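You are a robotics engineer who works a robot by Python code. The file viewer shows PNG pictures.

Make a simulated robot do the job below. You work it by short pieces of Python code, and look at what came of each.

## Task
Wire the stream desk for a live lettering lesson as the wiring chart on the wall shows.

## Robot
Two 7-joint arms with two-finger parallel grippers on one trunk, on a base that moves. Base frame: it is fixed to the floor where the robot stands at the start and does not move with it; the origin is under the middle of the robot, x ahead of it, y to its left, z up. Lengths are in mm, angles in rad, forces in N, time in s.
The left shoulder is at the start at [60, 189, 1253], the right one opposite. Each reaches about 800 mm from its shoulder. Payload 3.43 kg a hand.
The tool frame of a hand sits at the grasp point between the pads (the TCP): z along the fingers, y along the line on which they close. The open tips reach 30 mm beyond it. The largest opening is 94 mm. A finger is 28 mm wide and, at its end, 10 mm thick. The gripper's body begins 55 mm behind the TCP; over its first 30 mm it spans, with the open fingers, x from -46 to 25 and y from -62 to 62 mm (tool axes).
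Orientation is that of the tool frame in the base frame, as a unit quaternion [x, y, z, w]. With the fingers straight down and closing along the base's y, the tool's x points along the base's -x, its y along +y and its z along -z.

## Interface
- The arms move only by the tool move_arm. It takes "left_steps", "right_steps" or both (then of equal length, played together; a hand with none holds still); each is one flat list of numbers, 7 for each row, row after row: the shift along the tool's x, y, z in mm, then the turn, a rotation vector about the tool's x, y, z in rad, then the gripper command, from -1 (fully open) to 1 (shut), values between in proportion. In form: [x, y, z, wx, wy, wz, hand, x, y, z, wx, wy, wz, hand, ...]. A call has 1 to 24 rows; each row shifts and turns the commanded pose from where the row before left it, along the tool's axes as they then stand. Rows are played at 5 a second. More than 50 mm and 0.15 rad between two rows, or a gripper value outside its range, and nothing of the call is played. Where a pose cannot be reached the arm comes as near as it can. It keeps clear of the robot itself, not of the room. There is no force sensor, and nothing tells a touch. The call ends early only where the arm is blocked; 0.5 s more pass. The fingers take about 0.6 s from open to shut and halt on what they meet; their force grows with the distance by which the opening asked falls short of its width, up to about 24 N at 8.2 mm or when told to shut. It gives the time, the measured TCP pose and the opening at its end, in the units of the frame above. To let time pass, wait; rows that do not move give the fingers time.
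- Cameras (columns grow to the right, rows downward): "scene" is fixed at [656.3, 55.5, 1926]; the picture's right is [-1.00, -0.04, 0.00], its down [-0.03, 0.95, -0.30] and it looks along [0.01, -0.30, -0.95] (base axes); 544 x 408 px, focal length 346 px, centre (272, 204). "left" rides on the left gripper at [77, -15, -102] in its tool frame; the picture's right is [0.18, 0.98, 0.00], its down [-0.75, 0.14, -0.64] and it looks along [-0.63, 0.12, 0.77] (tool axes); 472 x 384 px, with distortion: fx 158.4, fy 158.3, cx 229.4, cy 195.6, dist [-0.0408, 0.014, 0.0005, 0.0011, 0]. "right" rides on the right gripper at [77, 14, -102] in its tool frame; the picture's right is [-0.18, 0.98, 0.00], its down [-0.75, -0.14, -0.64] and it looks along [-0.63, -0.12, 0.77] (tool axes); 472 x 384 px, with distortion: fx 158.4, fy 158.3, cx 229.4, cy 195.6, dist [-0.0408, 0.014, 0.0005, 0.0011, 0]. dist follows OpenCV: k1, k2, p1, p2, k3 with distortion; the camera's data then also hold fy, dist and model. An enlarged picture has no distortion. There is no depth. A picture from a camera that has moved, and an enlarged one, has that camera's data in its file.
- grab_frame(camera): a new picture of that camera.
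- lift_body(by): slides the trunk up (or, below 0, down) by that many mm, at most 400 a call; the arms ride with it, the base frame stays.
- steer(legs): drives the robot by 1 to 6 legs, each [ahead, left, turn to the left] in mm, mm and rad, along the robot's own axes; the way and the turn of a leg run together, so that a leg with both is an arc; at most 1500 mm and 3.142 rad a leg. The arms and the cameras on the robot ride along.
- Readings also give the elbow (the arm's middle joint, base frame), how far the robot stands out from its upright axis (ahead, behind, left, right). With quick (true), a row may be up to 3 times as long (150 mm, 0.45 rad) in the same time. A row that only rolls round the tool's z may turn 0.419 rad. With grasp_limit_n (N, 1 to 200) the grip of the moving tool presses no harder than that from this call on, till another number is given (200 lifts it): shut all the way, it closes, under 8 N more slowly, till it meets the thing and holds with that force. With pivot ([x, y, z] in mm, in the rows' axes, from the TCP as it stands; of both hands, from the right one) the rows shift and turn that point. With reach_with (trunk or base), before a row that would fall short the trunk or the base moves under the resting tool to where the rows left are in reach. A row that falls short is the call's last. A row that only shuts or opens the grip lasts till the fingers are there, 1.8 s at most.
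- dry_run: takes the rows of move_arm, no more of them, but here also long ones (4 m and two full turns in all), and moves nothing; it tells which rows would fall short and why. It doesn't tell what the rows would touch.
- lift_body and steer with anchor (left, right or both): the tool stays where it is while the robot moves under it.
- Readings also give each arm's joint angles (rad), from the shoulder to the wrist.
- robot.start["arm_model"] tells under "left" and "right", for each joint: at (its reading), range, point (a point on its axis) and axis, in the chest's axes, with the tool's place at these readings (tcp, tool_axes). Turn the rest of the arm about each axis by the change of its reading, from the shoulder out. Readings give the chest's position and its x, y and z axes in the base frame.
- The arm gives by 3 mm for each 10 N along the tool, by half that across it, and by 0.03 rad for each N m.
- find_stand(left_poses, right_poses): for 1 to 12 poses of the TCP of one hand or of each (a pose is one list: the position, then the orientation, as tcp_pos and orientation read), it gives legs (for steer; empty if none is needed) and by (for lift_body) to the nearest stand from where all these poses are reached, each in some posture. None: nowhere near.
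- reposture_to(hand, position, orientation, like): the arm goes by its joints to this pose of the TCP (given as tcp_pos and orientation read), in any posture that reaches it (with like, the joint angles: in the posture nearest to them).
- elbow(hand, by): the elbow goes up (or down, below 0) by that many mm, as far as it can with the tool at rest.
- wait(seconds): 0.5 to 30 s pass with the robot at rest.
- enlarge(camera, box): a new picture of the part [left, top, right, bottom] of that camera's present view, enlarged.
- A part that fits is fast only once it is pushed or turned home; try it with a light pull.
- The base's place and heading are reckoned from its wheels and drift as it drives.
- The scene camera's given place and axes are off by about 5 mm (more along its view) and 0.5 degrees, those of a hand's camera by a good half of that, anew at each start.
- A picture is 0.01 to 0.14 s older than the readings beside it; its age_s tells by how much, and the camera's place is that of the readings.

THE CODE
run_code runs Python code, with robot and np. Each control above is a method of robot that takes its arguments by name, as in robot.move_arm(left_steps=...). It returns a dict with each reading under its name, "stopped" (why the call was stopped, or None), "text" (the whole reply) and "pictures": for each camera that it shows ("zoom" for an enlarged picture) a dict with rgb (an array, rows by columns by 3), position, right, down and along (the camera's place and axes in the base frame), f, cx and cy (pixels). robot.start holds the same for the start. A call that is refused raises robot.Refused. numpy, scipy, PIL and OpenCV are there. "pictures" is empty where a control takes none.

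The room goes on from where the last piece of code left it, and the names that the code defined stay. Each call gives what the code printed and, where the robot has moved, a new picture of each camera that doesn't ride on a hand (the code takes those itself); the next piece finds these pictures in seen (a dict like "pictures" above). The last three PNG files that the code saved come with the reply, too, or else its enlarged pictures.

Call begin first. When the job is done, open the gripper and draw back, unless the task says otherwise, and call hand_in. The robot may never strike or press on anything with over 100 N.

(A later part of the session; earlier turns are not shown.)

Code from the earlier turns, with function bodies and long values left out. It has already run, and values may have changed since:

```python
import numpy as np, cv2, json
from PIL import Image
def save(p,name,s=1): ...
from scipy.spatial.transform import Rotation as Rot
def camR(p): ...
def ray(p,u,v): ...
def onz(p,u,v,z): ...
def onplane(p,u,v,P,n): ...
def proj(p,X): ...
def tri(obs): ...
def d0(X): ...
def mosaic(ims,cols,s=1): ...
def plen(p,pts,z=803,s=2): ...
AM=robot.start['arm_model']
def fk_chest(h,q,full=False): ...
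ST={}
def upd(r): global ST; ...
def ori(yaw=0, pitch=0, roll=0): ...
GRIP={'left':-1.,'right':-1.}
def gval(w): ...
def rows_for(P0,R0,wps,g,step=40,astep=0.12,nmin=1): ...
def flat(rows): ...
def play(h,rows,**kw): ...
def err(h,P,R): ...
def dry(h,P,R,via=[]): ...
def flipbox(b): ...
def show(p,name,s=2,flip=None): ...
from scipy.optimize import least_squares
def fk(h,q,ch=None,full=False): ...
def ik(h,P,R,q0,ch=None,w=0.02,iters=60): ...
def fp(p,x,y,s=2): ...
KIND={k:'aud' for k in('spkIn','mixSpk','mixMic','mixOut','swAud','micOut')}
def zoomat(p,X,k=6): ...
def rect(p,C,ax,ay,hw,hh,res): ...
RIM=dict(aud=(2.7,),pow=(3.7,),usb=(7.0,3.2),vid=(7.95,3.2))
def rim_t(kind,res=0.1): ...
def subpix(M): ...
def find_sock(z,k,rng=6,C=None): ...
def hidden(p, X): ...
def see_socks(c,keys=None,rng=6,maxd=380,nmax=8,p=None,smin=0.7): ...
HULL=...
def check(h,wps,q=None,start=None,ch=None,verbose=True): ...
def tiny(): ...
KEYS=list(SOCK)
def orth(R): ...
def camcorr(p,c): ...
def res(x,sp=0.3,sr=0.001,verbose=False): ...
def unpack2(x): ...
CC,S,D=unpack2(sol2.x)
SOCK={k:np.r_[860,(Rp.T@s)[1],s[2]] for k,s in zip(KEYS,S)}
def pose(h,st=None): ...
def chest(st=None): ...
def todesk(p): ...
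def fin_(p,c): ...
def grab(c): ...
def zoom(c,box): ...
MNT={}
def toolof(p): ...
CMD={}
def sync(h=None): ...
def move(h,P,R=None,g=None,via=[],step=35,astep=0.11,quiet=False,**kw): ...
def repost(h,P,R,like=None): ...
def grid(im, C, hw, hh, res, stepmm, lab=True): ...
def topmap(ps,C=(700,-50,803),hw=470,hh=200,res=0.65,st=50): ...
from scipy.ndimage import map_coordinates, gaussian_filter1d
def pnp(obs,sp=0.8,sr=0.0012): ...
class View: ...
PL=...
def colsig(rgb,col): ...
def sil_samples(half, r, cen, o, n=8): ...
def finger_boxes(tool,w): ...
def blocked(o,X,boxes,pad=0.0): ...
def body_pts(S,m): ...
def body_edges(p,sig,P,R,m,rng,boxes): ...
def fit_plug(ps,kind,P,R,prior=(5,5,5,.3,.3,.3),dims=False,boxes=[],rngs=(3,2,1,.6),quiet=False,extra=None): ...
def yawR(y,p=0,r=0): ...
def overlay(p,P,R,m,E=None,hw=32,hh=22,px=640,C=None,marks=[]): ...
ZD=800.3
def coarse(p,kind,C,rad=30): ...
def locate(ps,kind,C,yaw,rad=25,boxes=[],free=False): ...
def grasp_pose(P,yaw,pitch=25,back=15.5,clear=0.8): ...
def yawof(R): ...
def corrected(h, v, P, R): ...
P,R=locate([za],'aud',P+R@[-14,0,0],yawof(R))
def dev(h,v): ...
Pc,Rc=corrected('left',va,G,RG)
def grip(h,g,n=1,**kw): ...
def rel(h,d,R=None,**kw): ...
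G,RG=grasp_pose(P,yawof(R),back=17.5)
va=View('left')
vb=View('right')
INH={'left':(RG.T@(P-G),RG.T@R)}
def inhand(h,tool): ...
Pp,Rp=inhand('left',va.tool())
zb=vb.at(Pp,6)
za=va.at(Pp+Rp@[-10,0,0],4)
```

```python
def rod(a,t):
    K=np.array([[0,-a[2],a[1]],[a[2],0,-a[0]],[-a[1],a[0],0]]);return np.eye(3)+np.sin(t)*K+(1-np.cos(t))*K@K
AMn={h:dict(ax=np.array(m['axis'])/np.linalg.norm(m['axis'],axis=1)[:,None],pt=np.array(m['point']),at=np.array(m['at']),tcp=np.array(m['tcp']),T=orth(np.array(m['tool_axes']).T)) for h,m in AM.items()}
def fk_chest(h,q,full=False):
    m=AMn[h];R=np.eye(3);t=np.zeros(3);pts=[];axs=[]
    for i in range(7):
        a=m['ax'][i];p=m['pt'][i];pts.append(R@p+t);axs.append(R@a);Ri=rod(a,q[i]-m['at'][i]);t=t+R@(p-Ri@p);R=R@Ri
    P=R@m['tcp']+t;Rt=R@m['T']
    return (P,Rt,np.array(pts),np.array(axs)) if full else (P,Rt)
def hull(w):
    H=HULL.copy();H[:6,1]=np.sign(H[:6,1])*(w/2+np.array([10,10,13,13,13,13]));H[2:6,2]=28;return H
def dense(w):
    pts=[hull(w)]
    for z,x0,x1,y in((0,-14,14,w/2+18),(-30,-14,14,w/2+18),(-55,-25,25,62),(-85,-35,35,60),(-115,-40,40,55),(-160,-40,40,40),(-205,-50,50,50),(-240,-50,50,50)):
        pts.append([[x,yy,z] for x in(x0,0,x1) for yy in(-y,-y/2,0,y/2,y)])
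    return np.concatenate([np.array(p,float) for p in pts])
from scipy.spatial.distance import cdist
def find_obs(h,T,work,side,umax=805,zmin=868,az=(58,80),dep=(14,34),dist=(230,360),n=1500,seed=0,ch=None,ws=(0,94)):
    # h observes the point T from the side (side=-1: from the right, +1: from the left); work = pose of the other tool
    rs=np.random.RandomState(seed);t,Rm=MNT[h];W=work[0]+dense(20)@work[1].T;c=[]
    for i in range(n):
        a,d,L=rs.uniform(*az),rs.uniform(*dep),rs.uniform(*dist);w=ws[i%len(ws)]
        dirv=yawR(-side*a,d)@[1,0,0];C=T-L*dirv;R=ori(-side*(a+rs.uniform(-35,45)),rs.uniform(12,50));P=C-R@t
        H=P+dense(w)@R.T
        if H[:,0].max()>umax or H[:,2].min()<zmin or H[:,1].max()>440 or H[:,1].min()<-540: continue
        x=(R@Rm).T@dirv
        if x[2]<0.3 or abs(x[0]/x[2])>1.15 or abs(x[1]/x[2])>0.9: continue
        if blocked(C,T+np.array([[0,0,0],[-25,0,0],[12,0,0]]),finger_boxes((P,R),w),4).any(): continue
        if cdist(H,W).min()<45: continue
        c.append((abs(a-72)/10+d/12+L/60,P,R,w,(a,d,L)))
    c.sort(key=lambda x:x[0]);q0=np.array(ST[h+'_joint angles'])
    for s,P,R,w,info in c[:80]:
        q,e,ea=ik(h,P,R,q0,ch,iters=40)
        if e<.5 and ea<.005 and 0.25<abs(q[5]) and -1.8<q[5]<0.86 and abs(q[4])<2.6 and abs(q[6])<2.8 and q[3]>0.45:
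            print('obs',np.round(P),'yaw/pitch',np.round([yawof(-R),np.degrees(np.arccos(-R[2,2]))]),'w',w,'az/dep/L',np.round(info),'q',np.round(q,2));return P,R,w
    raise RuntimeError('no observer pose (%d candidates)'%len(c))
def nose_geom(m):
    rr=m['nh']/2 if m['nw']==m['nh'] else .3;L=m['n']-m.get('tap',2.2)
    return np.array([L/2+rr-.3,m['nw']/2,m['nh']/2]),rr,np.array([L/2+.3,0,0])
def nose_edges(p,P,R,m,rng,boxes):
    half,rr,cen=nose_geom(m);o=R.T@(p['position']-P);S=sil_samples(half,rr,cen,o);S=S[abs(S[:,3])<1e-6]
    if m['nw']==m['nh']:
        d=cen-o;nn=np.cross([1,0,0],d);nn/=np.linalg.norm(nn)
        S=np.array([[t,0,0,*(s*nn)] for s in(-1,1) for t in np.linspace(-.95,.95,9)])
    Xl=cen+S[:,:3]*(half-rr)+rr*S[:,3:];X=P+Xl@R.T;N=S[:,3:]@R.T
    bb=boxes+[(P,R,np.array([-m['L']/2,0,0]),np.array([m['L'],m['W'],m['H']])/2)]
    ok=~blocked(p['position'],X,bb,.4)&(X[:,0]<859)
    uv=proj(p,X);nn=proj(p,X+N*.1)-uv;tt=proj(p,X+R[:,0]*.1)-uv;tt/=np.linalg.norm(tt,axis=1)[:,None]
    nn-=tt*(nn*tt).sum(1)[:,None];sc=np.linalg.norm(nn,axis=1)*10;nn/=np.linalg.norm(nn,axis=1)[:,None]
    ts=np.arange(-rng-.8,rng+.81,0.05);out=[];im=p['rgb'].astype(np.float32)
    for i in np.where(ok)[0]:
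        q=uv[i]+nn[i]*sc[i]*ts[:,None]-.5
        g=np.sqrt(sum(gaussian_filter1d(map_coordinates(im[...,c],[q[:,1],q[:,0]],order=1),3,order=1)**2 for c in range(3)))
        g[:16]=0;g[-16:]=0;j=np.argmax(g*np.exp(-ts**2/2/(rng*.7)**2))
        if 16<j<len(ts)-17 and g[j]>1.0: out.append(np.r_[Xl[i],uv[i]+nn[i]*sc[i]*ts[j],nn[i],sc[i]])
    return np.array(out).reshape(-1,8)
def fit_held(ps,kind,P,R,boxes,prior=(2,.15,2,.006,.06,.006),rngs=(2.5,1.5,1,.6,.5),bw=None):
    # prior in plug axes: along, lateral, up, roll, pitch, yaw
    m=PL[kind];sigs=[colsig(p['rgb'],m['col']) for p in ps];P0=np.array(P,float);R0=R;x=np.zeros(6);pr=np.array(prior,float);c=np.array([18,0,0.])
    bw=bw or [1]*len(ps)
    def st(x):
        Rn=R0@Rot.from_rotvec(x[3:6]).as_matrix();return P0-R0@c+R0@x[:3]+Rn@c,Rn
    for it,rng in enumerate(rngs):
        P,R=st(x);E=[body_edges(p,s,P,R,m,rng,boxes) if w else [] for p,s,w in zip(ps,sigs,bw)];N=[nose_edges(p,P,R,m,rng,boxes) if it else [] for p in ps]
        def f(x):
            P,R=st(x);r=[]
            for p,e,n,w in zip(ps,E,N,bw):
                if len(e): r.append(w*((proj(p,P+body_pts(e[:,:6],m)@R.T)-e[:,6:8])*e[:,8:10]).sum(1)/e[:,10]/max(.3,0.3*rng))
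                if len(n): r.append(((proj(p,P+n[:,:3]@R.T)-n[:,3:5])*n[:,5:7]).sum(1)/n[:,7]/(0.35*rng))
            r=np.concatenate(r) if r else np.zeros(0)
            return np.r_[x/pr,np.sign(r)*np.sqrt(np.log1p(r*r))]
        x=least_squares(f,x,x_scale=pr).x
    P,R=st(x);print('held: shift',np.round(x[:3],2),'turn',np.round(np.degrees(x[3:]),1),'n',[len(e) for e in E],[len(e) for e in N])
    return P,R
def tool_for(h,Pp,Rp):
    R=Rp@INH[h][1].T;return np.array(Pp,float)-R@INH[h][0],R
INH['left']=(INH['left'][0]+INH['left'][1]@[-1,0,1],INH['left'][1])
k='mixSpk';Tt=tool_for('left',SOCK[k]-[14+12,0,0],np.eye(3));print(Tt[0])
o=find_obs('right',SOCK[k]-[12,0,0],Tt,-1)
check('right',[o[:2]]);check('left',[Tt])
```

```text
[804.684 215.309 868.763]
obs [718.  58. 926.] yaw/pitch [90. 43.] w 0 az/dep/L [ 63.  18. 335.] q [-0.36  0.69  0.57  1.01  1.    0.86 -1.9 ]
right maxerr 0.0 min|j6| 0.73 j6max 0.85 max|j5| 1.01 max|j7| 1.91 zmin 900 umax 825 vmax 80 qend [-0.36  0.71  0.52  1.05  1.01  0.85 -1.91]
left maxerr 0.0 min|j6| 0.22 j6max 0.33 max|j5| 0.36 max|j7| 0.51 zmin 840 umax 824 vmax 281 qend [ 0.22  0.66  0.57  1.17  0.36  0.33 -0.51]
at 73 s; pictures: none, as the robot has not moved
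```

```python
def inh_ideal(pitch=25,back=17.5,dz=0):
    G,RG=grasp_pose([0,0,ZD+6],0,pitch,back);return (RG.T@(np.array([0,0,ZD+6+dz])-G),RG.T.copy())
INH['left']=inh_ideal(25,16.5,.5);print(INH['left'])
Tt=tool_for('left',SOCK[k]-[14+12,0,0],np.eye(3))
move('right',o[0],o[1],g=1)
move('left',*Tt,step=15)
va=View('left');dev('left',va);vb=View('right')
Pp,Rp=inhand('left',va.tool());bx=finger_boxes(va.tool(),ST['left_grip_width']+1)
zb=vb.at(Pp,6);za=va.at(Pp+Rp@[-10,0,0],4)
P1,R1=fit_held([zb],'aud',Pp,Rp,bx)
print('tip-sock',P1+R1@[14,0,0]-SOCK[k])
S1=grab('scene');zs=zoomat(S1,Pp,6)
save(mosaic([overlay(p,P1,R1,PL['aud'],C=Pp+[5,0,0],marks=[SOCK[k]]) for p in(za,zb,zs)]+[cv2.resize(vb.raw['rgb'][::-1,::-1],(541,440))],2),'b.png')
```

```text
(array([-15.28 ,   0.   ,  36.275]), array([[-0.906,  0.   , -0.423],
       [ 0.   ,  1.   ,  0.   ],
       [ 0.423,  0.   , -0.906]]))
right err [-1.8 -0.8  0. ] [0.  0.1 0.2] q [-0.36  0.64  0.7   0.89  0.97  0.88 -1.84] w 0.0
left err [-1.6 -0.4 -1.5] [-0.2  0.  -0.2] q [ 0.2   0.55  0.83  0.95  0.2   0.39 -0.35] w 11.9
left pnp ['mixMic', 'mixOut', 'spkIn', 'swAud'] [ 0.6  0.3  0.4  0.2 -1.1 -1.3] res 0.03
seen-cmd [0.62 0.54 0.86] [ 0.24 -0.07  0.08]
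right pnp ['swAud', 'recD', 'mixOut', 'mixMic'] [ 0.9 -0.6  1.1  1.3  0.5 -0.2] res 0.03
held: shift [ 0.13 -0.   -0.41] turn [-0.   0.8 -0. ] n [8] [12]
tip-sock [-11.21    0.715   0.078]
at 76 s; pictures: scene, b.png
```

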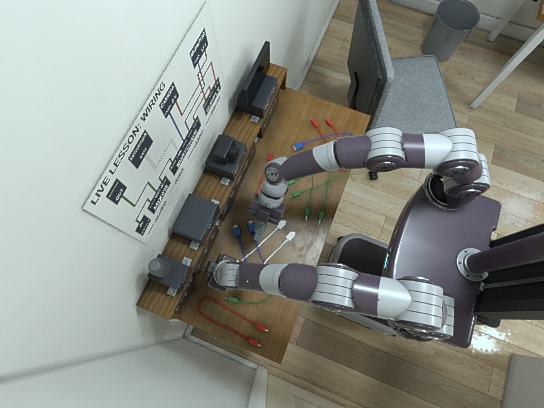

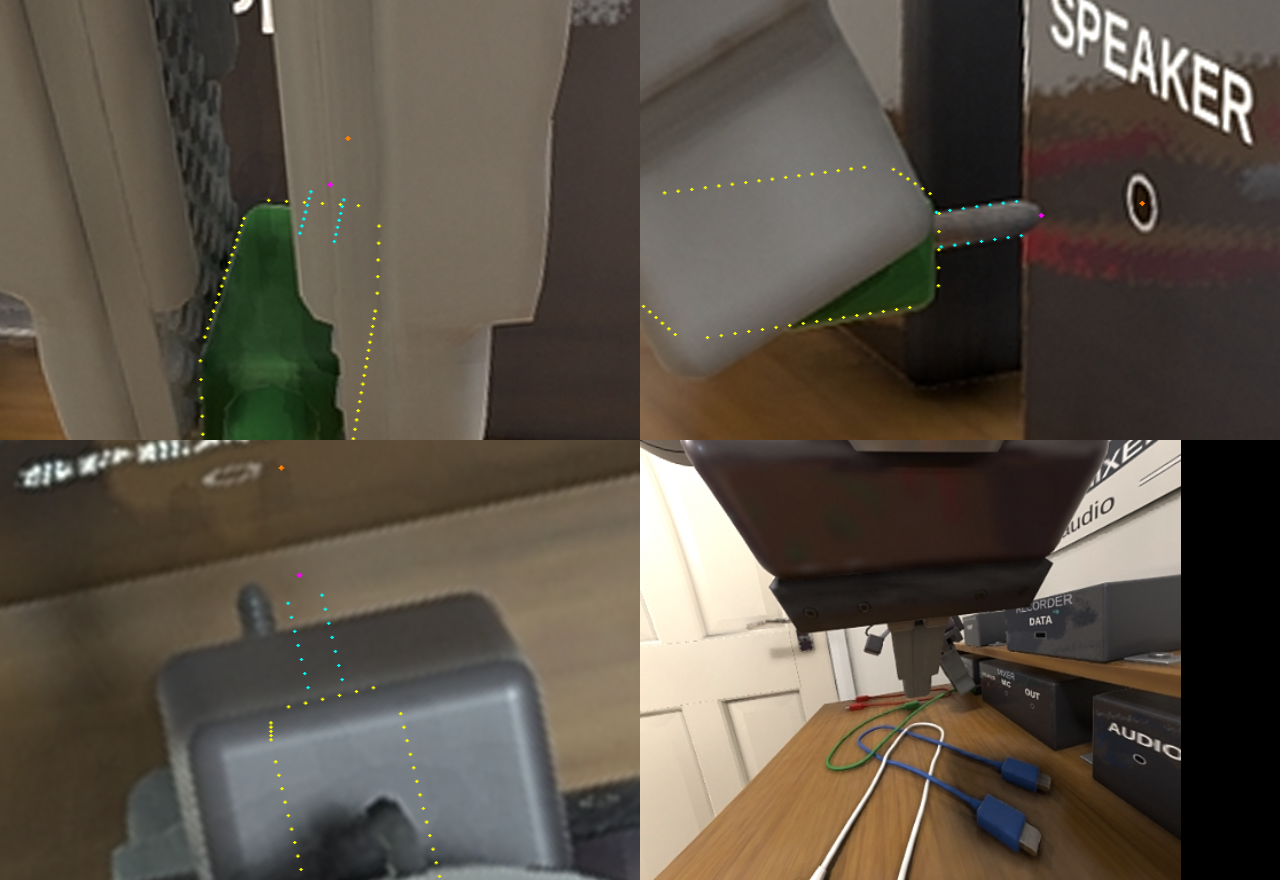

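```python
def rim_pts(k,n=240):
    r=RIM[KIND[k]];t=np.linspace(0,2*np.pi,n,endpoint=False)
    if len(r)==1: y,z=r[0]*np.cos(t),r[0]*np.sin(t)
    else:
        c,s=np.cos(t)*r[0],np.sin(t)*r[1];f=1/np.maximum(abs(c)/r[0],abs(s)/r[1]);y,z=c*f,s*f
    return SOCK[k]+np.stack([0*t,y,z],1)
def find_sock_img(z,k,rng):
    uv=proj(z,rim_pts(k));c=proj(z,SOCK[k])[0];lo=np.floor(uv.min(0)-4).astype(int);hi=np.ceil(uv.max(0)+4).astype(int)
    X,Y=np.meshgrid(np.arange(lo[0],hi[0])+.5,np.arange(lo[1],hi[1])+.5)
    T=np.exp(-cdist(np.stack([X.ravel(),Y.ravel()],1),uv).min(1)**2/2/0.8**2).reshape(X.shape).astype(np.float32)
    g=z['rgb'].min(2).astype(np.float32);a=lo-rng;b=hi+rng
    if a.min()<0 or b[0]>g.shape[1] or b[1]>g.shape[0]: return c,0
    i,j,s=subpix(cv2.matchTemplate(g[a[1]:b[1],a[0]:b[0]],T,cv2.TM_CCOEFF_NORMED))
    return c+[i-rng,j-rng],s
def shiftcam(p,X,uv):
    q=dict(p);e=uv-proj(p,X)[0];q['cx']=p['cx']+e[0];q['cy']=p['cy']+e[1];return q
so=[];ims=[]
for kk in KEYS:
    z=zoomat(S1,SOCK[kk],6);c0=proj(z,SOCK[kk])[0]
    z2=shiftcam(z,SOCK[kk],c0+(proj(zs,SOCK[k]+[0,5,0])[0]-proj(zs,SOCK[k])[0]))
    uv,s=find_sock_img(z2,kk,9);print(kk,np.round(uv-c0,1),round(float(s),2));so.append(dict(k=kk,uv=uv,s=s,p={a:b for a,b in z.items() if a!='rgb'}))
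    x,y=np.round(uv).astype(int);ims.append(cv2.resize(z['rgb'][y-25:y+25,x-25:x+25],None,fx=3,fy=3))
save(mosaic(ims,6),'a.png')
```

```text
spkIn [-13.1   2.2] 0.54
mixSpk [-10.1   2.1] 0.53
mixMic [-11.1   7. ] 0.49
mixOut [-7.4  1.8] 0.59
swAud [-6.8  6.2] 0.63
swDisk [-8.1 11.7] 0.6
swCam [-1.3  0. ] 0.4
swScr [0. 0.] 0.6
sw12 [-3.9 11.3] 0.66
sup19 [-1.1 10.3] 0.66
sup12 [-0.2 10.7] 0.52
sup8 [ 0.1 13.1] 0.63
micOut [-13.1   1.9] 0.6
recD [-10.1   6.2] 0.36
camV [-9.  15.3] 0.57
cam8 [-4.9 10.1] 0.49
monV [1.9 4.6] 0.62
mon19 [-11.   16.2] 0.48
at 76 s; pictures: a.png
```

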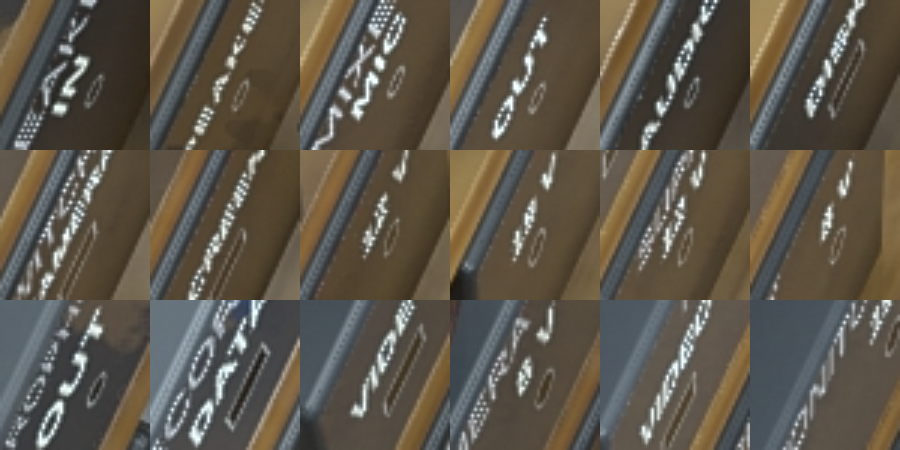

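```python
seed=dict(spkIn=(-6.8,7.5),mixSpk=(-5.1,8.8),mixMic=(-4.1,9),mixOut=(-3.4,9.5),swAud=(-1.1,11.9),swDisk=(-.8,12.7),swCam=(-.3,12.7),swScr=(1.3,13.7),sw12=(1.8,15.6),sup19=(2.9,17.3),sup12=(3.1,18),sup8=(4.4,19.8),micOut=(-5.8,6.6),recD=(-1.8,9.5),camV=(1,13.6))
so=[]
for kk,e in seed.items():
    z=zoomat(S1,SOCK[kk],6);c0=proj(z,SOCK[kk])[0];uv,s=find_sock_img(shiftcam(z,SOCK[kk],c0+e),kk,2)
    so.append(dict(k=kk,uv=uv,s=s,p={a:b for a,b in z.items() if a!='rgb'}))
def fs(x):
    d=x*[1,1,1,.01,.01,.01];return np.r_[np.concatenate([(proj(camcorr(o['p'],d),SOCK[o['k']])[0]-o['uv'])/.3 for o in so]),d[:3]/[5,5,10],d[3:]/.009]
s=least_squares(fs,np.zeros(6),loss='soft_l1');dS=s.x*[1,1,1,.01,.01,.01];print(dS,np.round(s.fun[:-6]*.3,1),[round(float(o['s']),2) for o in so])
SCN=camcorr(S1,dS);SCN={a:SCN[a] for a in('position','right','down','along')}
def fin_(p,c):
    if c=='scene': p=dict(p);p.update(SCN)
    else: p=camcorr(todesk(p),CC[c]);p['tool']=pose(c)
    p['cam']=c;return p
S1.update(SCN)
def look(h,k,kind=None,vb=None,name='b.png',quiet=False,upd_inh=True):
    kind=kind or KIND[k];m=PL[kind];o='right' if h=='left' else 'left'
    va=View(h,quiet=quiet);vb=View(o,quiet=quiet)
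    Pp,Rp=inhand(h,va.tool());bx=finger_boxes(va.tool(),ST[h+'_grip_width']+1)
    zb=vb.at(Pp,6);za=va.at(Pp+Rp@[-10,0,0],4);zs=zoomat(S1,Pp,6)
    P1,R1=fit_held([zb],kind,Pp,Rp,bx)
    e=P1+R1@[m['n'],0,0]-SOCK[k];print('tip-sock',np.round(e,2),'ypr',np.round(Rot.from_matrix(R1).as_euler('ZYX',degrees=True),1),'gap %.1f'%(860-P1[0]))
    if upd_inh: Pt,Rt=va.tool();INH[h]=(Rt.T@(P1-Pt),Rt.T@R1)
    save(mosaic([overlay(p,P1,R1,m,C=P1+[3,0,0],marks=[SOCK[k]],hw=24,hh=19,px=440) for p in(za,zb,zs)],3),name)
    return e,P1,R1,va,vb
rel('left',[8,-0.7,-0.08],step=5)
e,P1,R1,va,vb=look('left','mixSpk');dev('left',va)
```

```text
[ 3.527  2.633 -4.948  0.009 -0.002 -0.009] [ 0.3 -0.2 -0.1  0.4 -0.5  1.  -0.4  0.7 -0.2 -0.1  0.1 -0.2  0.5 -1.1 -0.2  0.7 -0.1 -0.  -0.  -0.5  2.4  2.4 -0.  -0.2  0.2 -0.2  0.2 -0.5 -0.2  0.4] [0.16, 0.26, 0.25, 0.24, 0.26, 0.06, 0.01, 0.02, 0.03, 0.04, 0.0, 0.09, 0.2, 0.04, -0.03]
left err [ 0.2 -0.5 -0.7] [-0.2  0.  -0.2] q [ 0.2   0.58  0.8   0.93  0.18  0.4  -0.34] w 11.9
left pnp ['mixMic', 'mixOut', 'spkIn', 'swAud'] [ 0.7 -0.1  0.9  0.2 -1.1  0.2] res 0.03
right pnp ['swAud', 'recD', 'mixOut', 'mixMic'] [ 0.8 -0.6  1.2  1.2  0.7 -0.8] res 0.03
held: shift [-0.03 -0.   -0.71] turn [-0.   0.5 -0. ] n [8] [11]
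tip-sock [-3.88  0.14 -0.46] ypr [0.1 0.3 0.2] gap 17.9
seen-cmd [0.06 0.66 0.45] [ 0.23 -0.17  0.1 ]
at 76 s; pictures: scene, b.png
```

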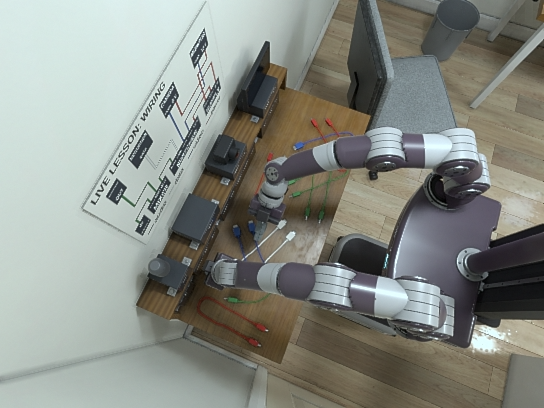

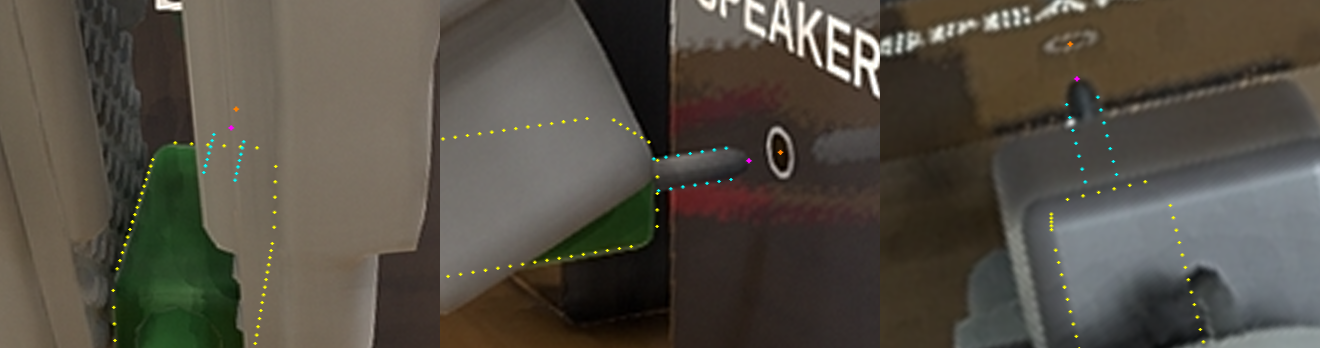

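```python
rel('left',[1.5,-0.14,0.46],quiet=True)
rel('left',[6.5,0,0],step=2)
e,P1,R1,va,vb=look('left','mixSpk',quiet=True);dev('left',va)
```

```text
left err [-0.7 -0.9  0.1] [-0.2  0.  -0.2] q [ 0.19  0.62  0.78  0.9   0.17  0.43 -0.32] w 11.9
held: shift [-0.61  0.   -0.03] turn [ 0. -0.  0.] n [7] [5]
tip-sock [ 3.05 -0.09 -0.04] ypr [0.1 0.6 0.3] gap 10.9
seen-cmd [-0.25  0.58  0.65] [0.25 0.13 0.07]
at 78 s; pictures: scene, b.png
```

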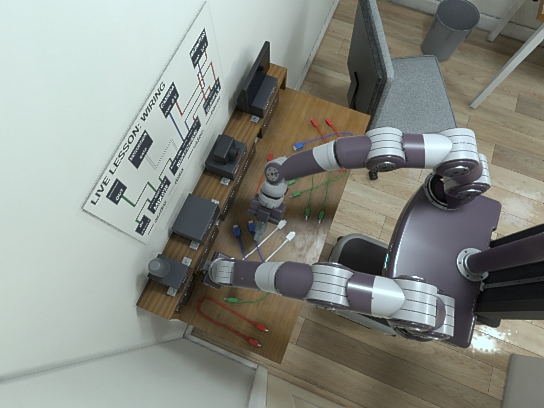

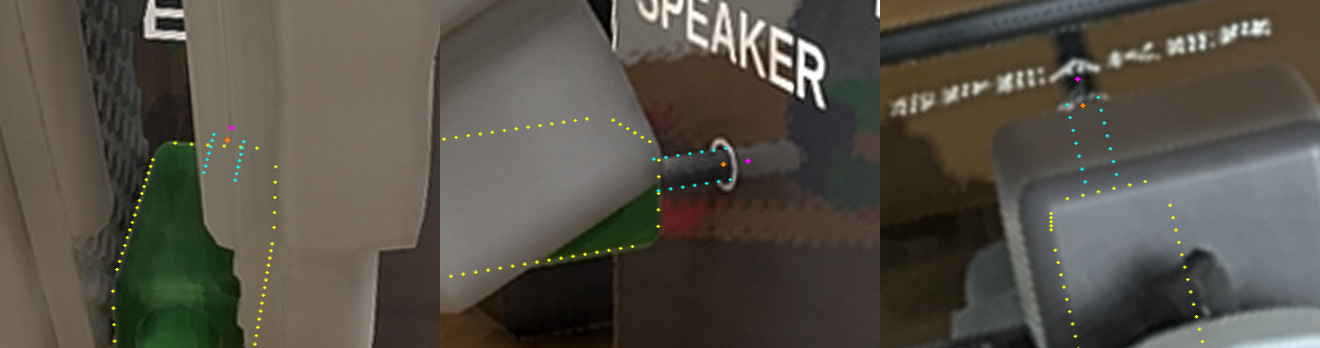

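```python
rel('left',[10,0,0],step=2)
e,P1,R1,va,vb=look('left','mixSpk',quiet=True,name='a.png');dev('left',va)
rel('left',[2.5,0,0],step=1)
e,P1,R1,va,vb=look('left','mixSpk',quiet=True);dev('left',va)
```

```text
left err [ 4.1 -0.7 -0.5] [ 0.3 -0.6  0.1] q [ 0.19  0.66  0.74  0.86  0.18  0.47 -0.32] w 11.9
held: shift [ 0.12 -0.   -0.27] turn [ 0.  -0.1 -0. ] n [8] [0]
tip-sock [ 9.73 -0.1  -0.24] ypr [-0.1  0.9 -0.2] gap 4.3
seen-cmd [-3.51  0.91  0.96] [-0.21  0.5  -0.08]
left err [ 2.5 -0.6 -0.5] [ 0.1 -0.4  0. ] q [ 0.19  0.68  0.73  0.85  0.17  0.47 -0.31] w 11.9
held: shift [-0.1   0.    0.17] turn [-0.  -0.1  0. ] n [6] [0]
tip-sock [13.31 -0.12 -0.03] ypr [-0.   0.6 -0.2] gap 0.7
seen-cmd [-2.4   0.83  0.83] [-0.2   0.36 -0.02]
at 81 s; pictures: scene, a.png, b.png
```

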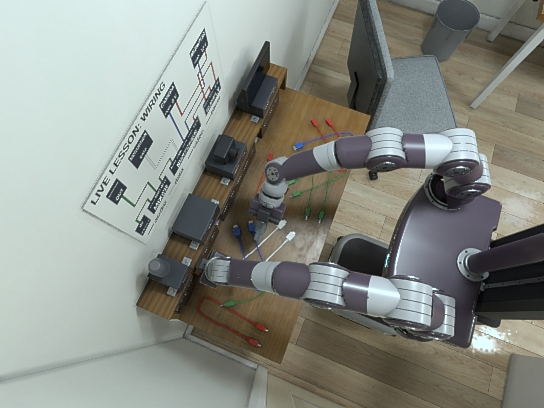

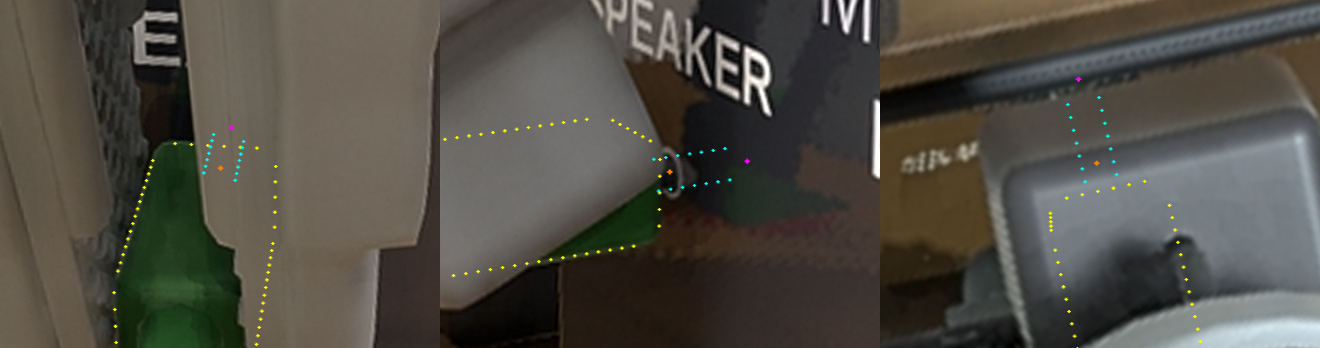

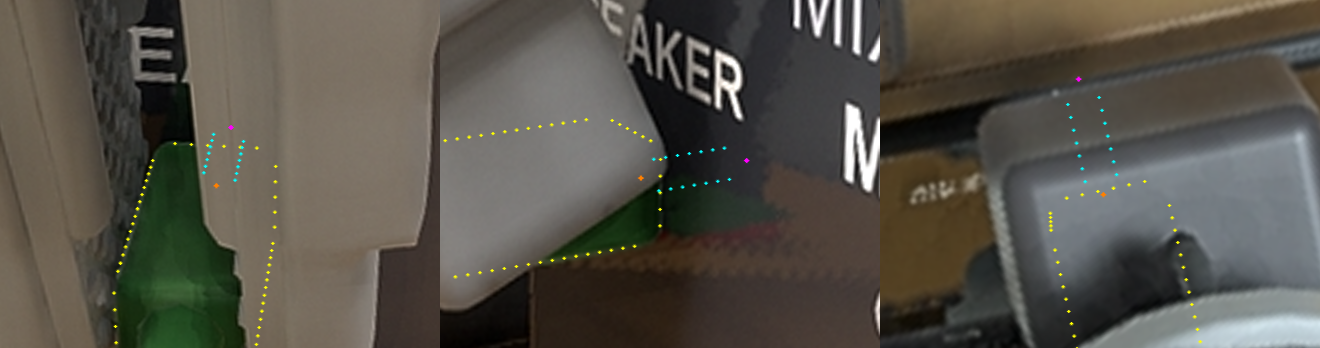

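```python
rel('left',[1.5,0,0],step=1)
e,P1,R1,va,vb=look('left','mixSpk',quiet=True,name='a.png');dev('left',va)
rel('left',[-5,0,0],step=1.5)
e,P1,R1,va,vb=look('left','mixSpk',quiet=True);dev('left',va)
```

```text
left err [ 3.7 -1.  -0.8] [ 0.2 -0.4  0.1] q [ 0.19  0.68  0.73  0.84  0.17  0.48 -0.31] w 11.9
held: shift [-0.3   0.   -0.14] turn [-0.  -0.3  0. ] n [6] [0]
tip-sock [13.59 -0.07  0.04] ypr [-0.1  0.4 -0.2] gap 0.4
seen-cmd [-3.29  0.91  0.92] [-0.22  0.45 -0.06]
left err [-1.  -0.9 -0.4] [ 0.1  0.1 -0.1] q [ 0.19  0.66  0.74  0.86  0.18  0.45 -0.32] w 11.9
held: shift [-0.15  0.   -0.01] turn [-0.  -0.1  0. ] n [6] [0]
tip-sock [13.47 -0.08  0.11] ypr [ 0.  -0.3 -0.1] gap 0.5
seen-cmd [1.44 0.79 0.5 ] [-0.12 -0.16  0.02]
at 82 s; pictures: scene, a.png, b.png
```

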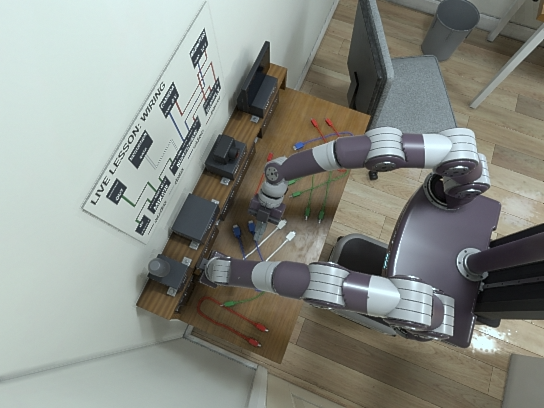

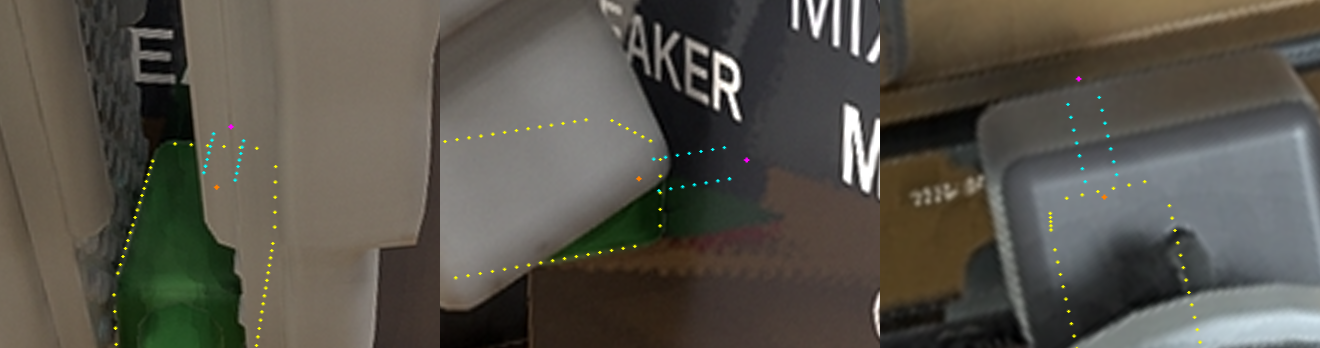

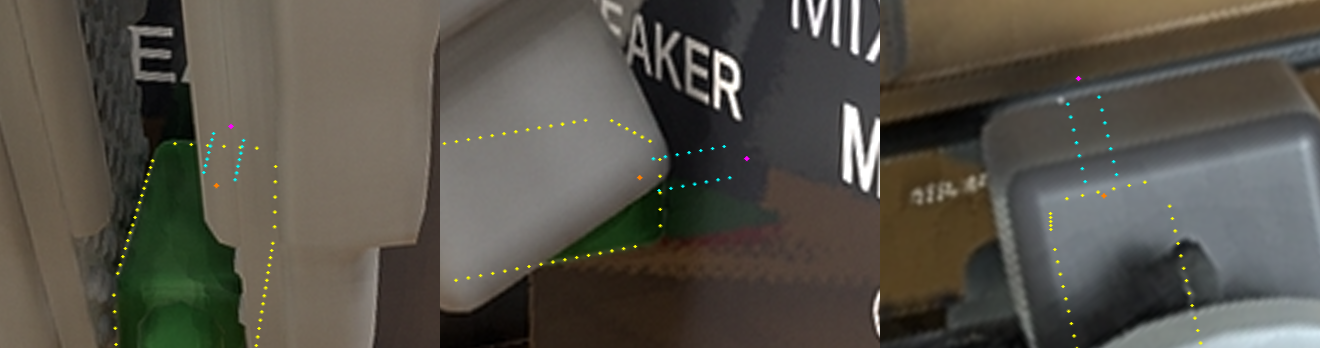

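```python
rel('left',[1.5,0.3,0.2],quiet=True)
grip('left',gval(26))
rel('left',[-15,0,40],step=15,quiet=True)
move('left',[730,300,920],ori(0,25))
def deskmap(name='a.png',C=(700,-50,803),hw=470,hh=200,res=0.65):
    ps=[grab('scene')]
    for v in np.arange(C[1]-hw+120,C[1]+hw,235): ps.append(zoomat(ps[0],[C[0],v,803],3))
    save(topmap(ps,C,hw,hh,res),name)
va=View('left');show(va.raw,'a.png',2)
vb=View('right');show(vb.at([800,230,820],3),'b.png',1.5)
```

```text
left width 25.8
left err [ 2.  -2.6 -1.5] [ 0.3  0.1 -0. ] q [ 0.44  0.24  0.95  1.13  0.42  0.46 -0.78] w 25.8
left pnp ['spkIn', 'mixMic', 'mixOut'] [ 0.2 -0.8  0.8  0.4  0.4 -0.3] res 0.02
right pnp ['swAud', 'recD', 'mixOut', 'mixMic'] [ 1.8 -0.3  0.5  0.1  0.   0.4] res 0.03
at 86 s; pictures: scene, a.png, b.png
```

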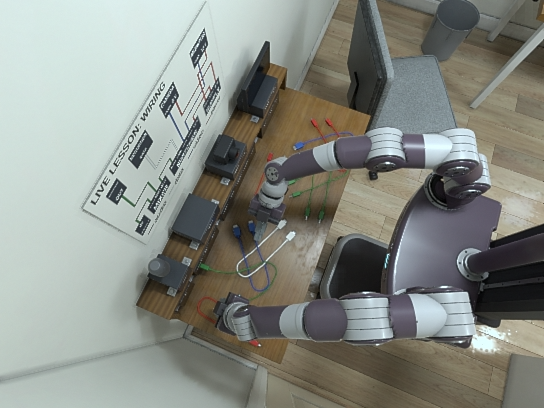

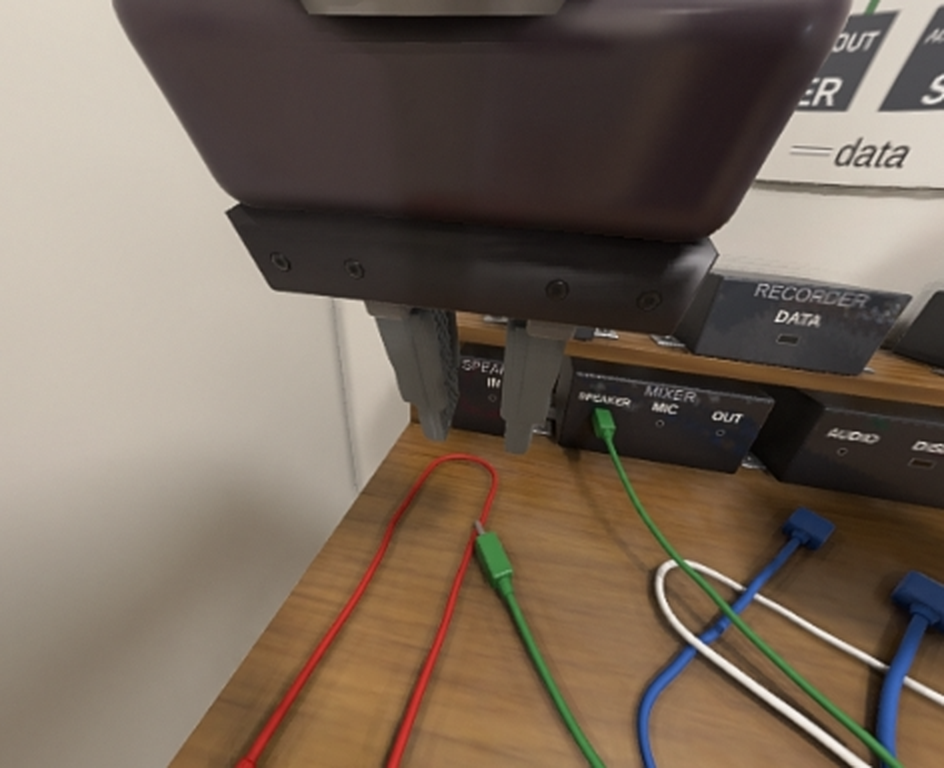

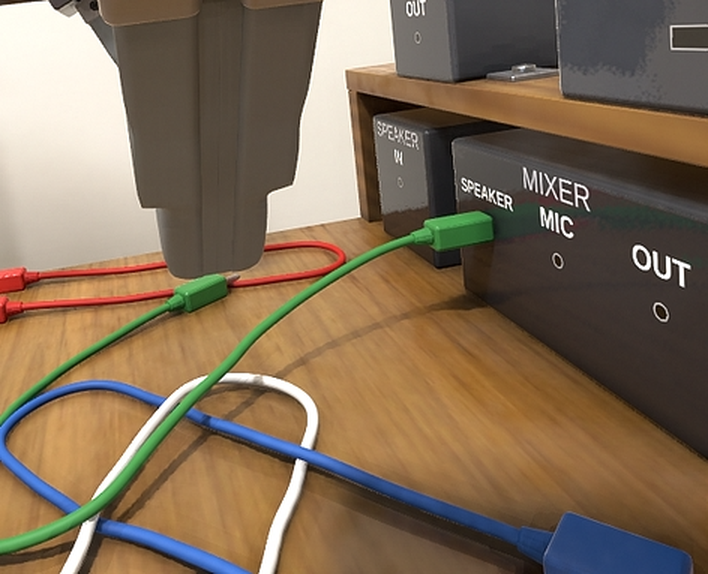

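```python
def footprint(p,P,R,kind,w,back=17.5,name=None,hw=45):
    m=PL[kind];C=P+R@[-14,0,0];C[2]=ZD+3;res=2*hw/440
    im=grid(rect(p,C,[0,-1,0],[-1,0,0],hw,hw,res),C,hw,hw,res,20);Ry=yawR(yawof(R))
    def T(X): return [int((C[1]+hw-X[1])/res),int((C[0]+hw-X[0])/res)]
    for s in(-1,1):
        cv2.polylines(im,[np.array([T(P+Ry@[x-back,s*y,0]) for x,y in((-14,w/2),(-3,w/2),(-3,w/2+10),(-14,w/2+10))])],True,(0,255,255),1)
        cv2.polylines(im,[np.array([T(P+Ry@[x-back,s*y,0]) for x,y in((-14,w/2),(12,w/2),(12,w/2+10),(-14,w/2+10))])],True,(0,160,255),1)
    if name: save(im,name)
    return im
X=onz(va.p,*fp(va.raw,493,557)[1:],806);print(X)
za=va.at(X,3)
P,R=locate([za],'aud',X,25)
save(mosaic([overlay(za,P,R,PL['aud']),footprint(za,P,R,'aud',22)],2),'a.png')
```

```text
[734.6   287.172 806.   ]
plug at [745.7 293.9 805.1] ypr [30.2  2.1 -1.3] n 49
at 86 s; pictures: a.png
```

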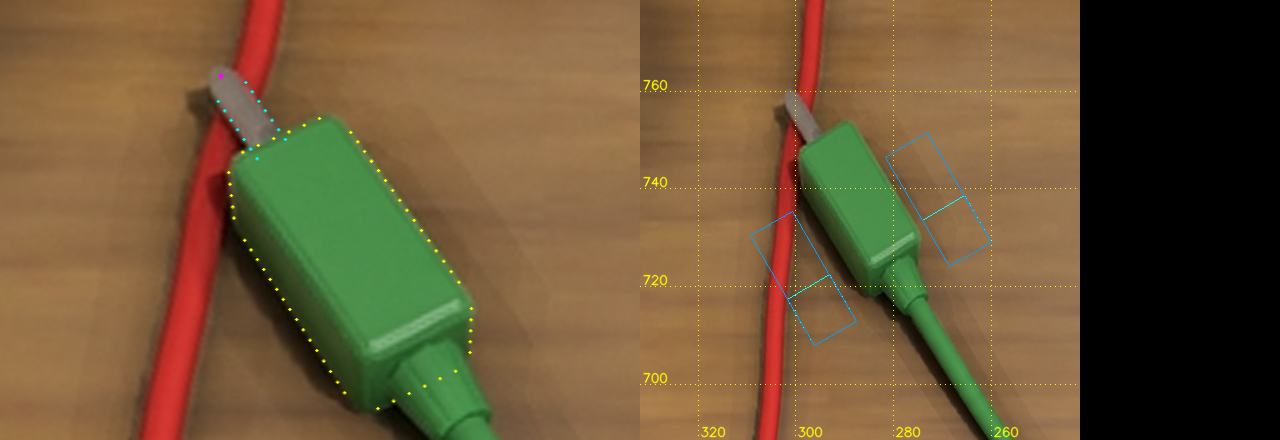

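```python
def other(h): return 'right' if h=='left' else 'left'
PK={}
def hover(h,kind,C,yaw,pitch=25,back=17.5,gap=9,up=35,via=[],name='a.png',free=False,rad=25):
    m=PL[kind];P=np.array([C[0],C[1],ZD+6])+yawR(yaw)@[14,0,0];G,RG=grasp_pose(P,yaw,pitch,back)
    e,q=check(h,list(via)+[(G+[0,0,up],RG),(G,RG)])
    if e>3: raise RuntimeError('path')
    move(h,G+[0,0,up],RG,g=gval(m['W']+gap+14),via=via)
    va=View(h,quiet=True);za=va.at([C[0],C[1],806],2.5)
    P,R=locate([za],kind,C,yaw,rad=rad,boxes=finger_boxes(va.tool(),ST[h+'_grip_width']),free=free)
    PK[h]=dict(P=P,R=R,va=va,kind=kind,pitch=pitch,back=back,gap=gap)
    save(np.hstack([overlay(za,P,R,m,hw=30,hh=24,px=550),footprint(za,P,R,kind,m['W']+gap,back)]),name)
def take(h,lift=36,side=0,clear=0.8):
    d=PK[h];m=PL[d['kind']];G,RG=grasp_pose(d['P'],yawof(d['R']),d['pitch'],d['back'],clear);G=G+RG[:,1]*side
    Pc,Rc=corrected(h,d['va'],G,RG)
    move(h,Pc+[0,0,22],Rc,g=gval(m['W']+d['gap']),quiet=True);grip(h,GRIP[h])
    move(h,Pc+[0,0,3],Rc,step=10,quiet=True)
    va=View(h,quiet=True,nmax=2);tg=G-va.tool()[0];print('to go',np.round(tg,1))
    if np.linalg.norm(tg)>8: raise RuntimeError('off')
    rel(h,tg,quiet=True);grip(h,1)
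    INH[h]=inh_ideal(d['pitch'],d['back']-.5,.3-(clear-.8))
    if lift: rel(h,[0,0,lift],step=12)
def front(h,k,d=12,via=[],step=20):
    Tt=tool_for(h,SOCK[k]-[PL[KIND[k]]['n']+d,0,0],np.eye(3));e,q=check(h,list(via)+[Tt])
    if e>3: raise RuntimeError('path')
    move(h,*Tt,via=via,step=step,astep=0.09)
def align(h,k,e,P1,R1,d):
    # put the tip d mm before the socket, square to it
    m=PL[KIND[k]];Pc,Rc=CMD[h];dR=R1.T;tip=P1+R1@[m['n'],0,0]
    if np.linalg.norm(Rot.from_matrix(dR).as_rotvec())<np.radians(0.7): dR=np.eye(3)
    move(h,(SOCK[k]-[d,0,0])+dR@(Pc-tip),dR@Rc,step=4,quiet=True)
print(chest()[0])
hover('left','aud',X,30)
```

```text
[ 199.028  -60.602 1082.9  ]
left maxerr 0.0 min|j6| 0.10 j6max 0.38 max|j5| 0.92 max|j7| 1.14 zmin 806 umax 766 vmax 362 qend [ 0.29  0.5   0.75  1.38 -0.92  0.13  1.14]
left err [-0.7 -2.  -0.4] [-0.1  0.3 -0. ] q [ 0.29  0.28  1.01  1.19 -0.42  0.25  0.64] w 36.0
plug at [746.6 295.8 803.6] ypr [31.3 -0.1  1.1] n 49
at 87 s; pictures: scene, a.png
```

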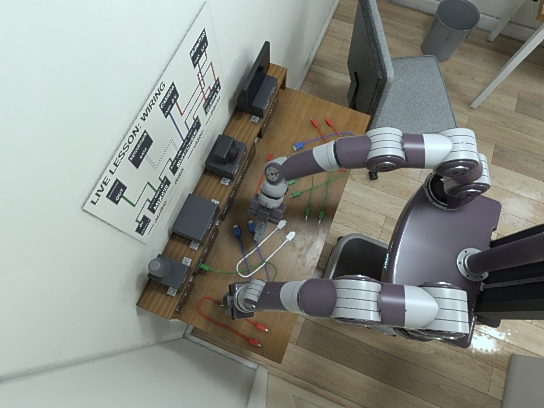

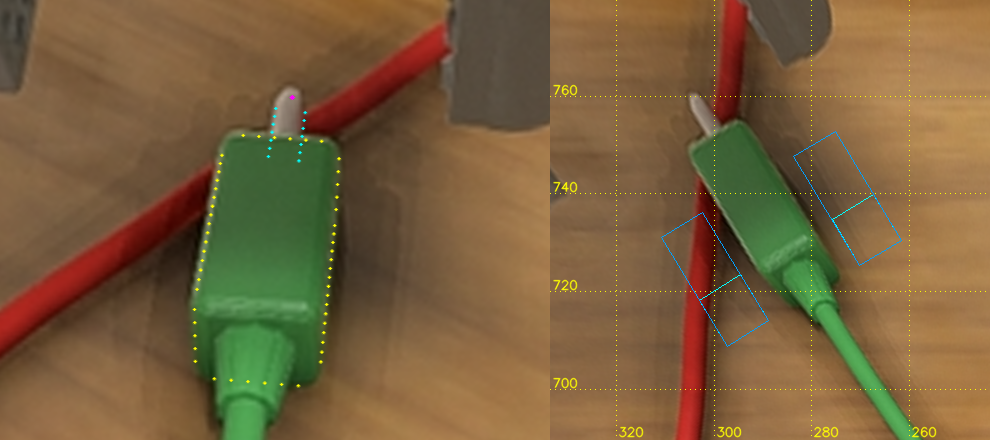

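```python
def fit_plug(ps,kind,P,R,prior=(5,5,5,.3,.3,.3),dims=False,boxes=[],rngs=(3,2,1,.6),quiet=False):
    m=dict(PL[kind]);sigs=[colsig(p['rgb'],m['col']) for p in ps];P0=np.array(P,float);R0=R;x=np.zeros(9);pr=np.r_[prior,[3,3,3] if dims else[1e-3]*3]
    def st(x):
        mm=dict(m);mm['L']+=x[6];mm['W']+=x[7];mm['H']+=x[8]
        Rn=R0@Rot.from_rotvec(x[3:6]).as_matrix();c=np.array([m['L']*.5,0,0])
        return P0-R0@c+R0@x[:3]+Rn@c,Rn,mm
    for rng in rngs:
        P,R,mm=st(x);E=[body_edges(p,s,P,R,mm,rng,boxes) for p,s in zip(ps,sigs)]
        def f(x):
            P,R,mm=st(x);r=[np.zeros(0)]
            for p,e in zip(ps,E):
                if len(e): r.append(((proj(p,P+body_pts(e[:,:6],mm)@R.T)-e[:,6:8])*e[:,8:10]).sum(1)/e[:,10]/max(.4,0.4*rng))
            r=np.concatenate(r);return np.r_[x/pr,np.sign(r)*np.sqrt(np.log1p(r*r))]
        s=least_squares(f,x,x_scale=pr);x=s.x
    P,R,mm=st(x);rms=np.median(abs(s.fun[9:]))*.4 if len(s.fun)>9 else -1
    if not quiet: print('plug',np.round(P,2),'ypr',np.round(Rot.from_matrix(R).as_euler('ZYX',degrees=True),1),'n',[len(e) for e in E],'med %.2f'%rms,*([{k:round(float(mm[k]),2) for k in'LWH'}] if dims else[]))
    return P,R,mm,E
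def locate(ps,kind,C,yaw,rad=25,boxes=[],free=False):
    m=PL[kind];c=coarse(ps[0],kind,C,rad);c[2]=ZD+5.8;best=None
    for dy in(0,-12,12):
        R=yawR(yaw+dy);pr=(4,4,1.,.2,.1,.3) if free else(4,4,.1,.01,.01,.3)
        P,R,mm,E=fit_plug(ps,kind,c+R@[m['L']/2,0,0],R,prior=pr,boxes=boxes,rngs=(3,2,1.2,.8,.8),quiet=True)
        n=sum(len(e) for e in E)
        if best is None or n>best[0]: best=(n,P,R)
    n,P,R=best;ypr=Rot.from_matrix(R).as_euler('ZYX',degrees=True);print('plug at',np.round(P,1),'ypr',np.round(ypr,1),'n',n)
    return P,R
PL['aud'].update(L=27.8,W=13,H=11.7)
d=PK['left'];za=d['va'].at(X,2.5);d['P'],d['R']=locate([za],'aud',X,30)
take('left')
k='spkIn';Tt=tool_for('left',SOCK[k]-[26,0,0],np.eye(3))
o=find_obs('right',SOCK[k]-[12,0,0],Tt,-1);check('right',[o[:2]])
front('left',k)
move('right',o[0],o[1],g=gval(o[2]))
e,P1,R1,va,vb=look('left',k)
```

```text
plug at [743.8 294.3 806. ] ypr [32.7  0.1  0.7] n 53
left width 22.1
to go [-1.1  1.  -1.4]
left width 12.0
left err [ 0.2 -3.5 -0.1] [ 0.1 -0.1  0. ] q [ 0.28  0.26  1.03  1.18 -0.45  0.29  0.71] w 12.0
obs [718. 153. 926.] yaw/pitch [90. 43.] w 0 az/dep/L [ 63.  18. 335.] q [-0.53  0.91  0.36  0.89  0.95  0.81 -1.66]
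right maxerr 0.0 min|j6| 0.81 j6max 0.86 max|j5| 0.98 max|j7| 1.83 zmin 904 umax 782 vmax 174 qend [-0.53  0.91  0.36  0.89  0.95  0.81 -1.66]
left maxerr 0.0 min|j6| 0.17 j6max 0.41 max|j5| 0.43 max|j7| 0.72 zmin 841 umax 823 vmax 371 qend [ 0.39  0.81  0.36  1.18  0.4   0.41 -0.72]
left err [-0.7 -1.8 -0.9] [-0.2  0.1  0.1] q [ 0.39  0.69  0.68  0.91  0.35  0.48 -0.66] w 12.0
right err [-1.8 -0.5 -1.4] [ 0.2 -0.   0. ] q [-0.53  0.85  0.52  0.73  0.9   0.84 -1.61] w 0.0
left pnp ['mixMic', 'mixOut'] [ 0.4 -0.8  0.4  0.3  0.3  0.2] res 0.01
right pnp ['mixOut', 'mixMic', 'micOut'] [ 0.6  0.3  1.2 -0.1  0.6 -0.1] res 0.01
held: shift [ 2.14 -0.   -0.14] turn [-0.   0.9 -0. ] n [15] [13]
tip-sock [-9.18  2.   -0.22] ypr [0.  0.8 0.1] gap 23.2
at 94 s; pictures: scene, b.png
```

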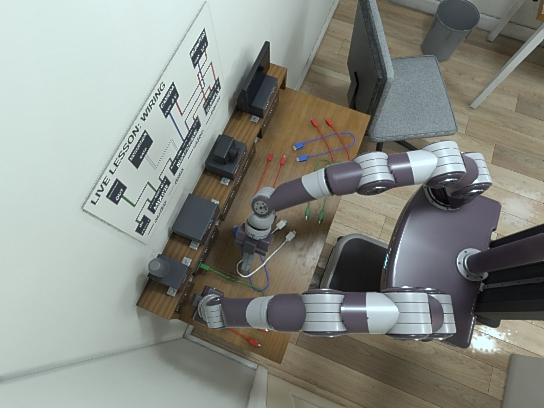

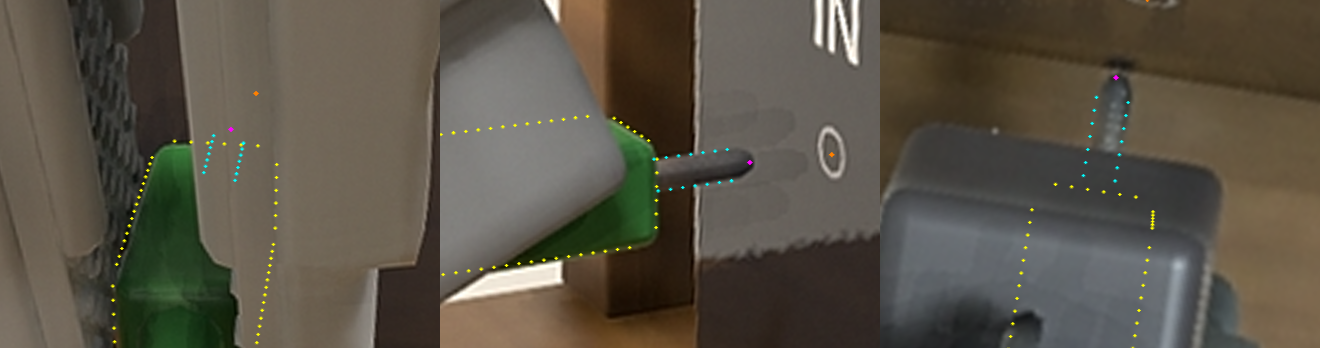

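```python
def off(h,va): return va.tool()[0]-CMD[h][0]
def insert(h,k,st,over=3.5,tol=0.35):
    m=PL[KIND[k]];e,P1,R1=st[:3];ims=[]
    def L():
        r=look(h,k,quiet=True);ims.append(np.array(Image.open('b.png')));return r
    for i in range(4):
        align(h,k,e,P1,R1,3.0);e,P1,R1,va,vb=L()
        if max(abs(e[1]),abs(e[2]))<tol+.15*i: break
    else: raise RuntimeError('not aligned')
    ims=ims[-1:];o0=off(h,va);rel(h,[0,-e[1],-e[2]],quiet=True) if max(abs(e[1:]))>.2 else None
    rel(h,[-e[0]+3.5,0,0],step=2,quiet=True);e,P1,R1,va,vb=L();print('defl',np.round(off(h,va)-o0,1))
    if e[0]<1.8: save(np.vstack(ims),'b.png');raise RuntimeError('nose did not enter')
    rel(h,[860-P1[0]+(off(h,va)-o0)[0]+over,0,0],step=2,quiet=True)
    for i in range(3):
        e,P1,R1,va,vb=L();df=(off(h,va)-o0)[0];print('defl %.1f'%df)
        if 860-P1[0]<1.0 and df<-1.8: break
        if df<-6: save(np.vstack(ims[-3:]),'b.png');raise RuntimeError('not home')
        rel(h,[1.5,0,0],step=1,quiet=True)
    else: save(np.vstack(ims[-3:]),'b.png');raise RuntimeError('not home')
    rel(h,[df-1.5,0,0],step=1.5,quiet=True);e,P1,R1,va,vb=L();df=(off(h,va)-o0)[0];print('pull defl %.1f'%df)
    save(np.vstack([ims[0],ims[-1]]),'b.png')
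    if 860-P1[0]>1.2 or df<0.6: raise RuntimeError('pull test unclear')
    rel(h,[df+.5,0,0],quiet=True);print(k,'HOME')
def release(h,kind,d=[-15,0,40]):
    grip(h,gval(PL[kind]['W']+12));rel(h,d,step=15,quiet=True)
insert('left',k,(e,P1,R1))
```

```text
held: shift [ 0.26  0.   -0.3 ] turn [-0.  -0.1 -0. ] n [15] [9]
tip-sock [-3.25  0.06 -0.3 ] ypr [ 0.1  0.1 -0.2] gap 17.3
held: shift [-0.28  0.   -0.19] turn [-0.  -0.2  0. ] n [14] [10]
tip-sock [ 2.66  0.08 -0.16] ypr [ 0.2 -0.1 -0.2] gap 11.3
defl [-0.5  0.  -0.1]
held: shift [-0.    0.    0.16] turn [-0.  -0.6  0. ] n [7] [0]
tip-sock [13.78  0.18  0.14] ypr [ 0.3 -0.2 -0.2] gap 0.2
defl -3.5
held: shift [-0.    0.    0.21] turn [-0.  -0.1  0. ] n [7] [0]
tip-sock [13.88 -0.    0.41] ypr [ 0.4 -0.6 -0.2] gap 0.1
pull defl 1.5
spkIn HOME
at 100 s; pictures: scene, b.png
```

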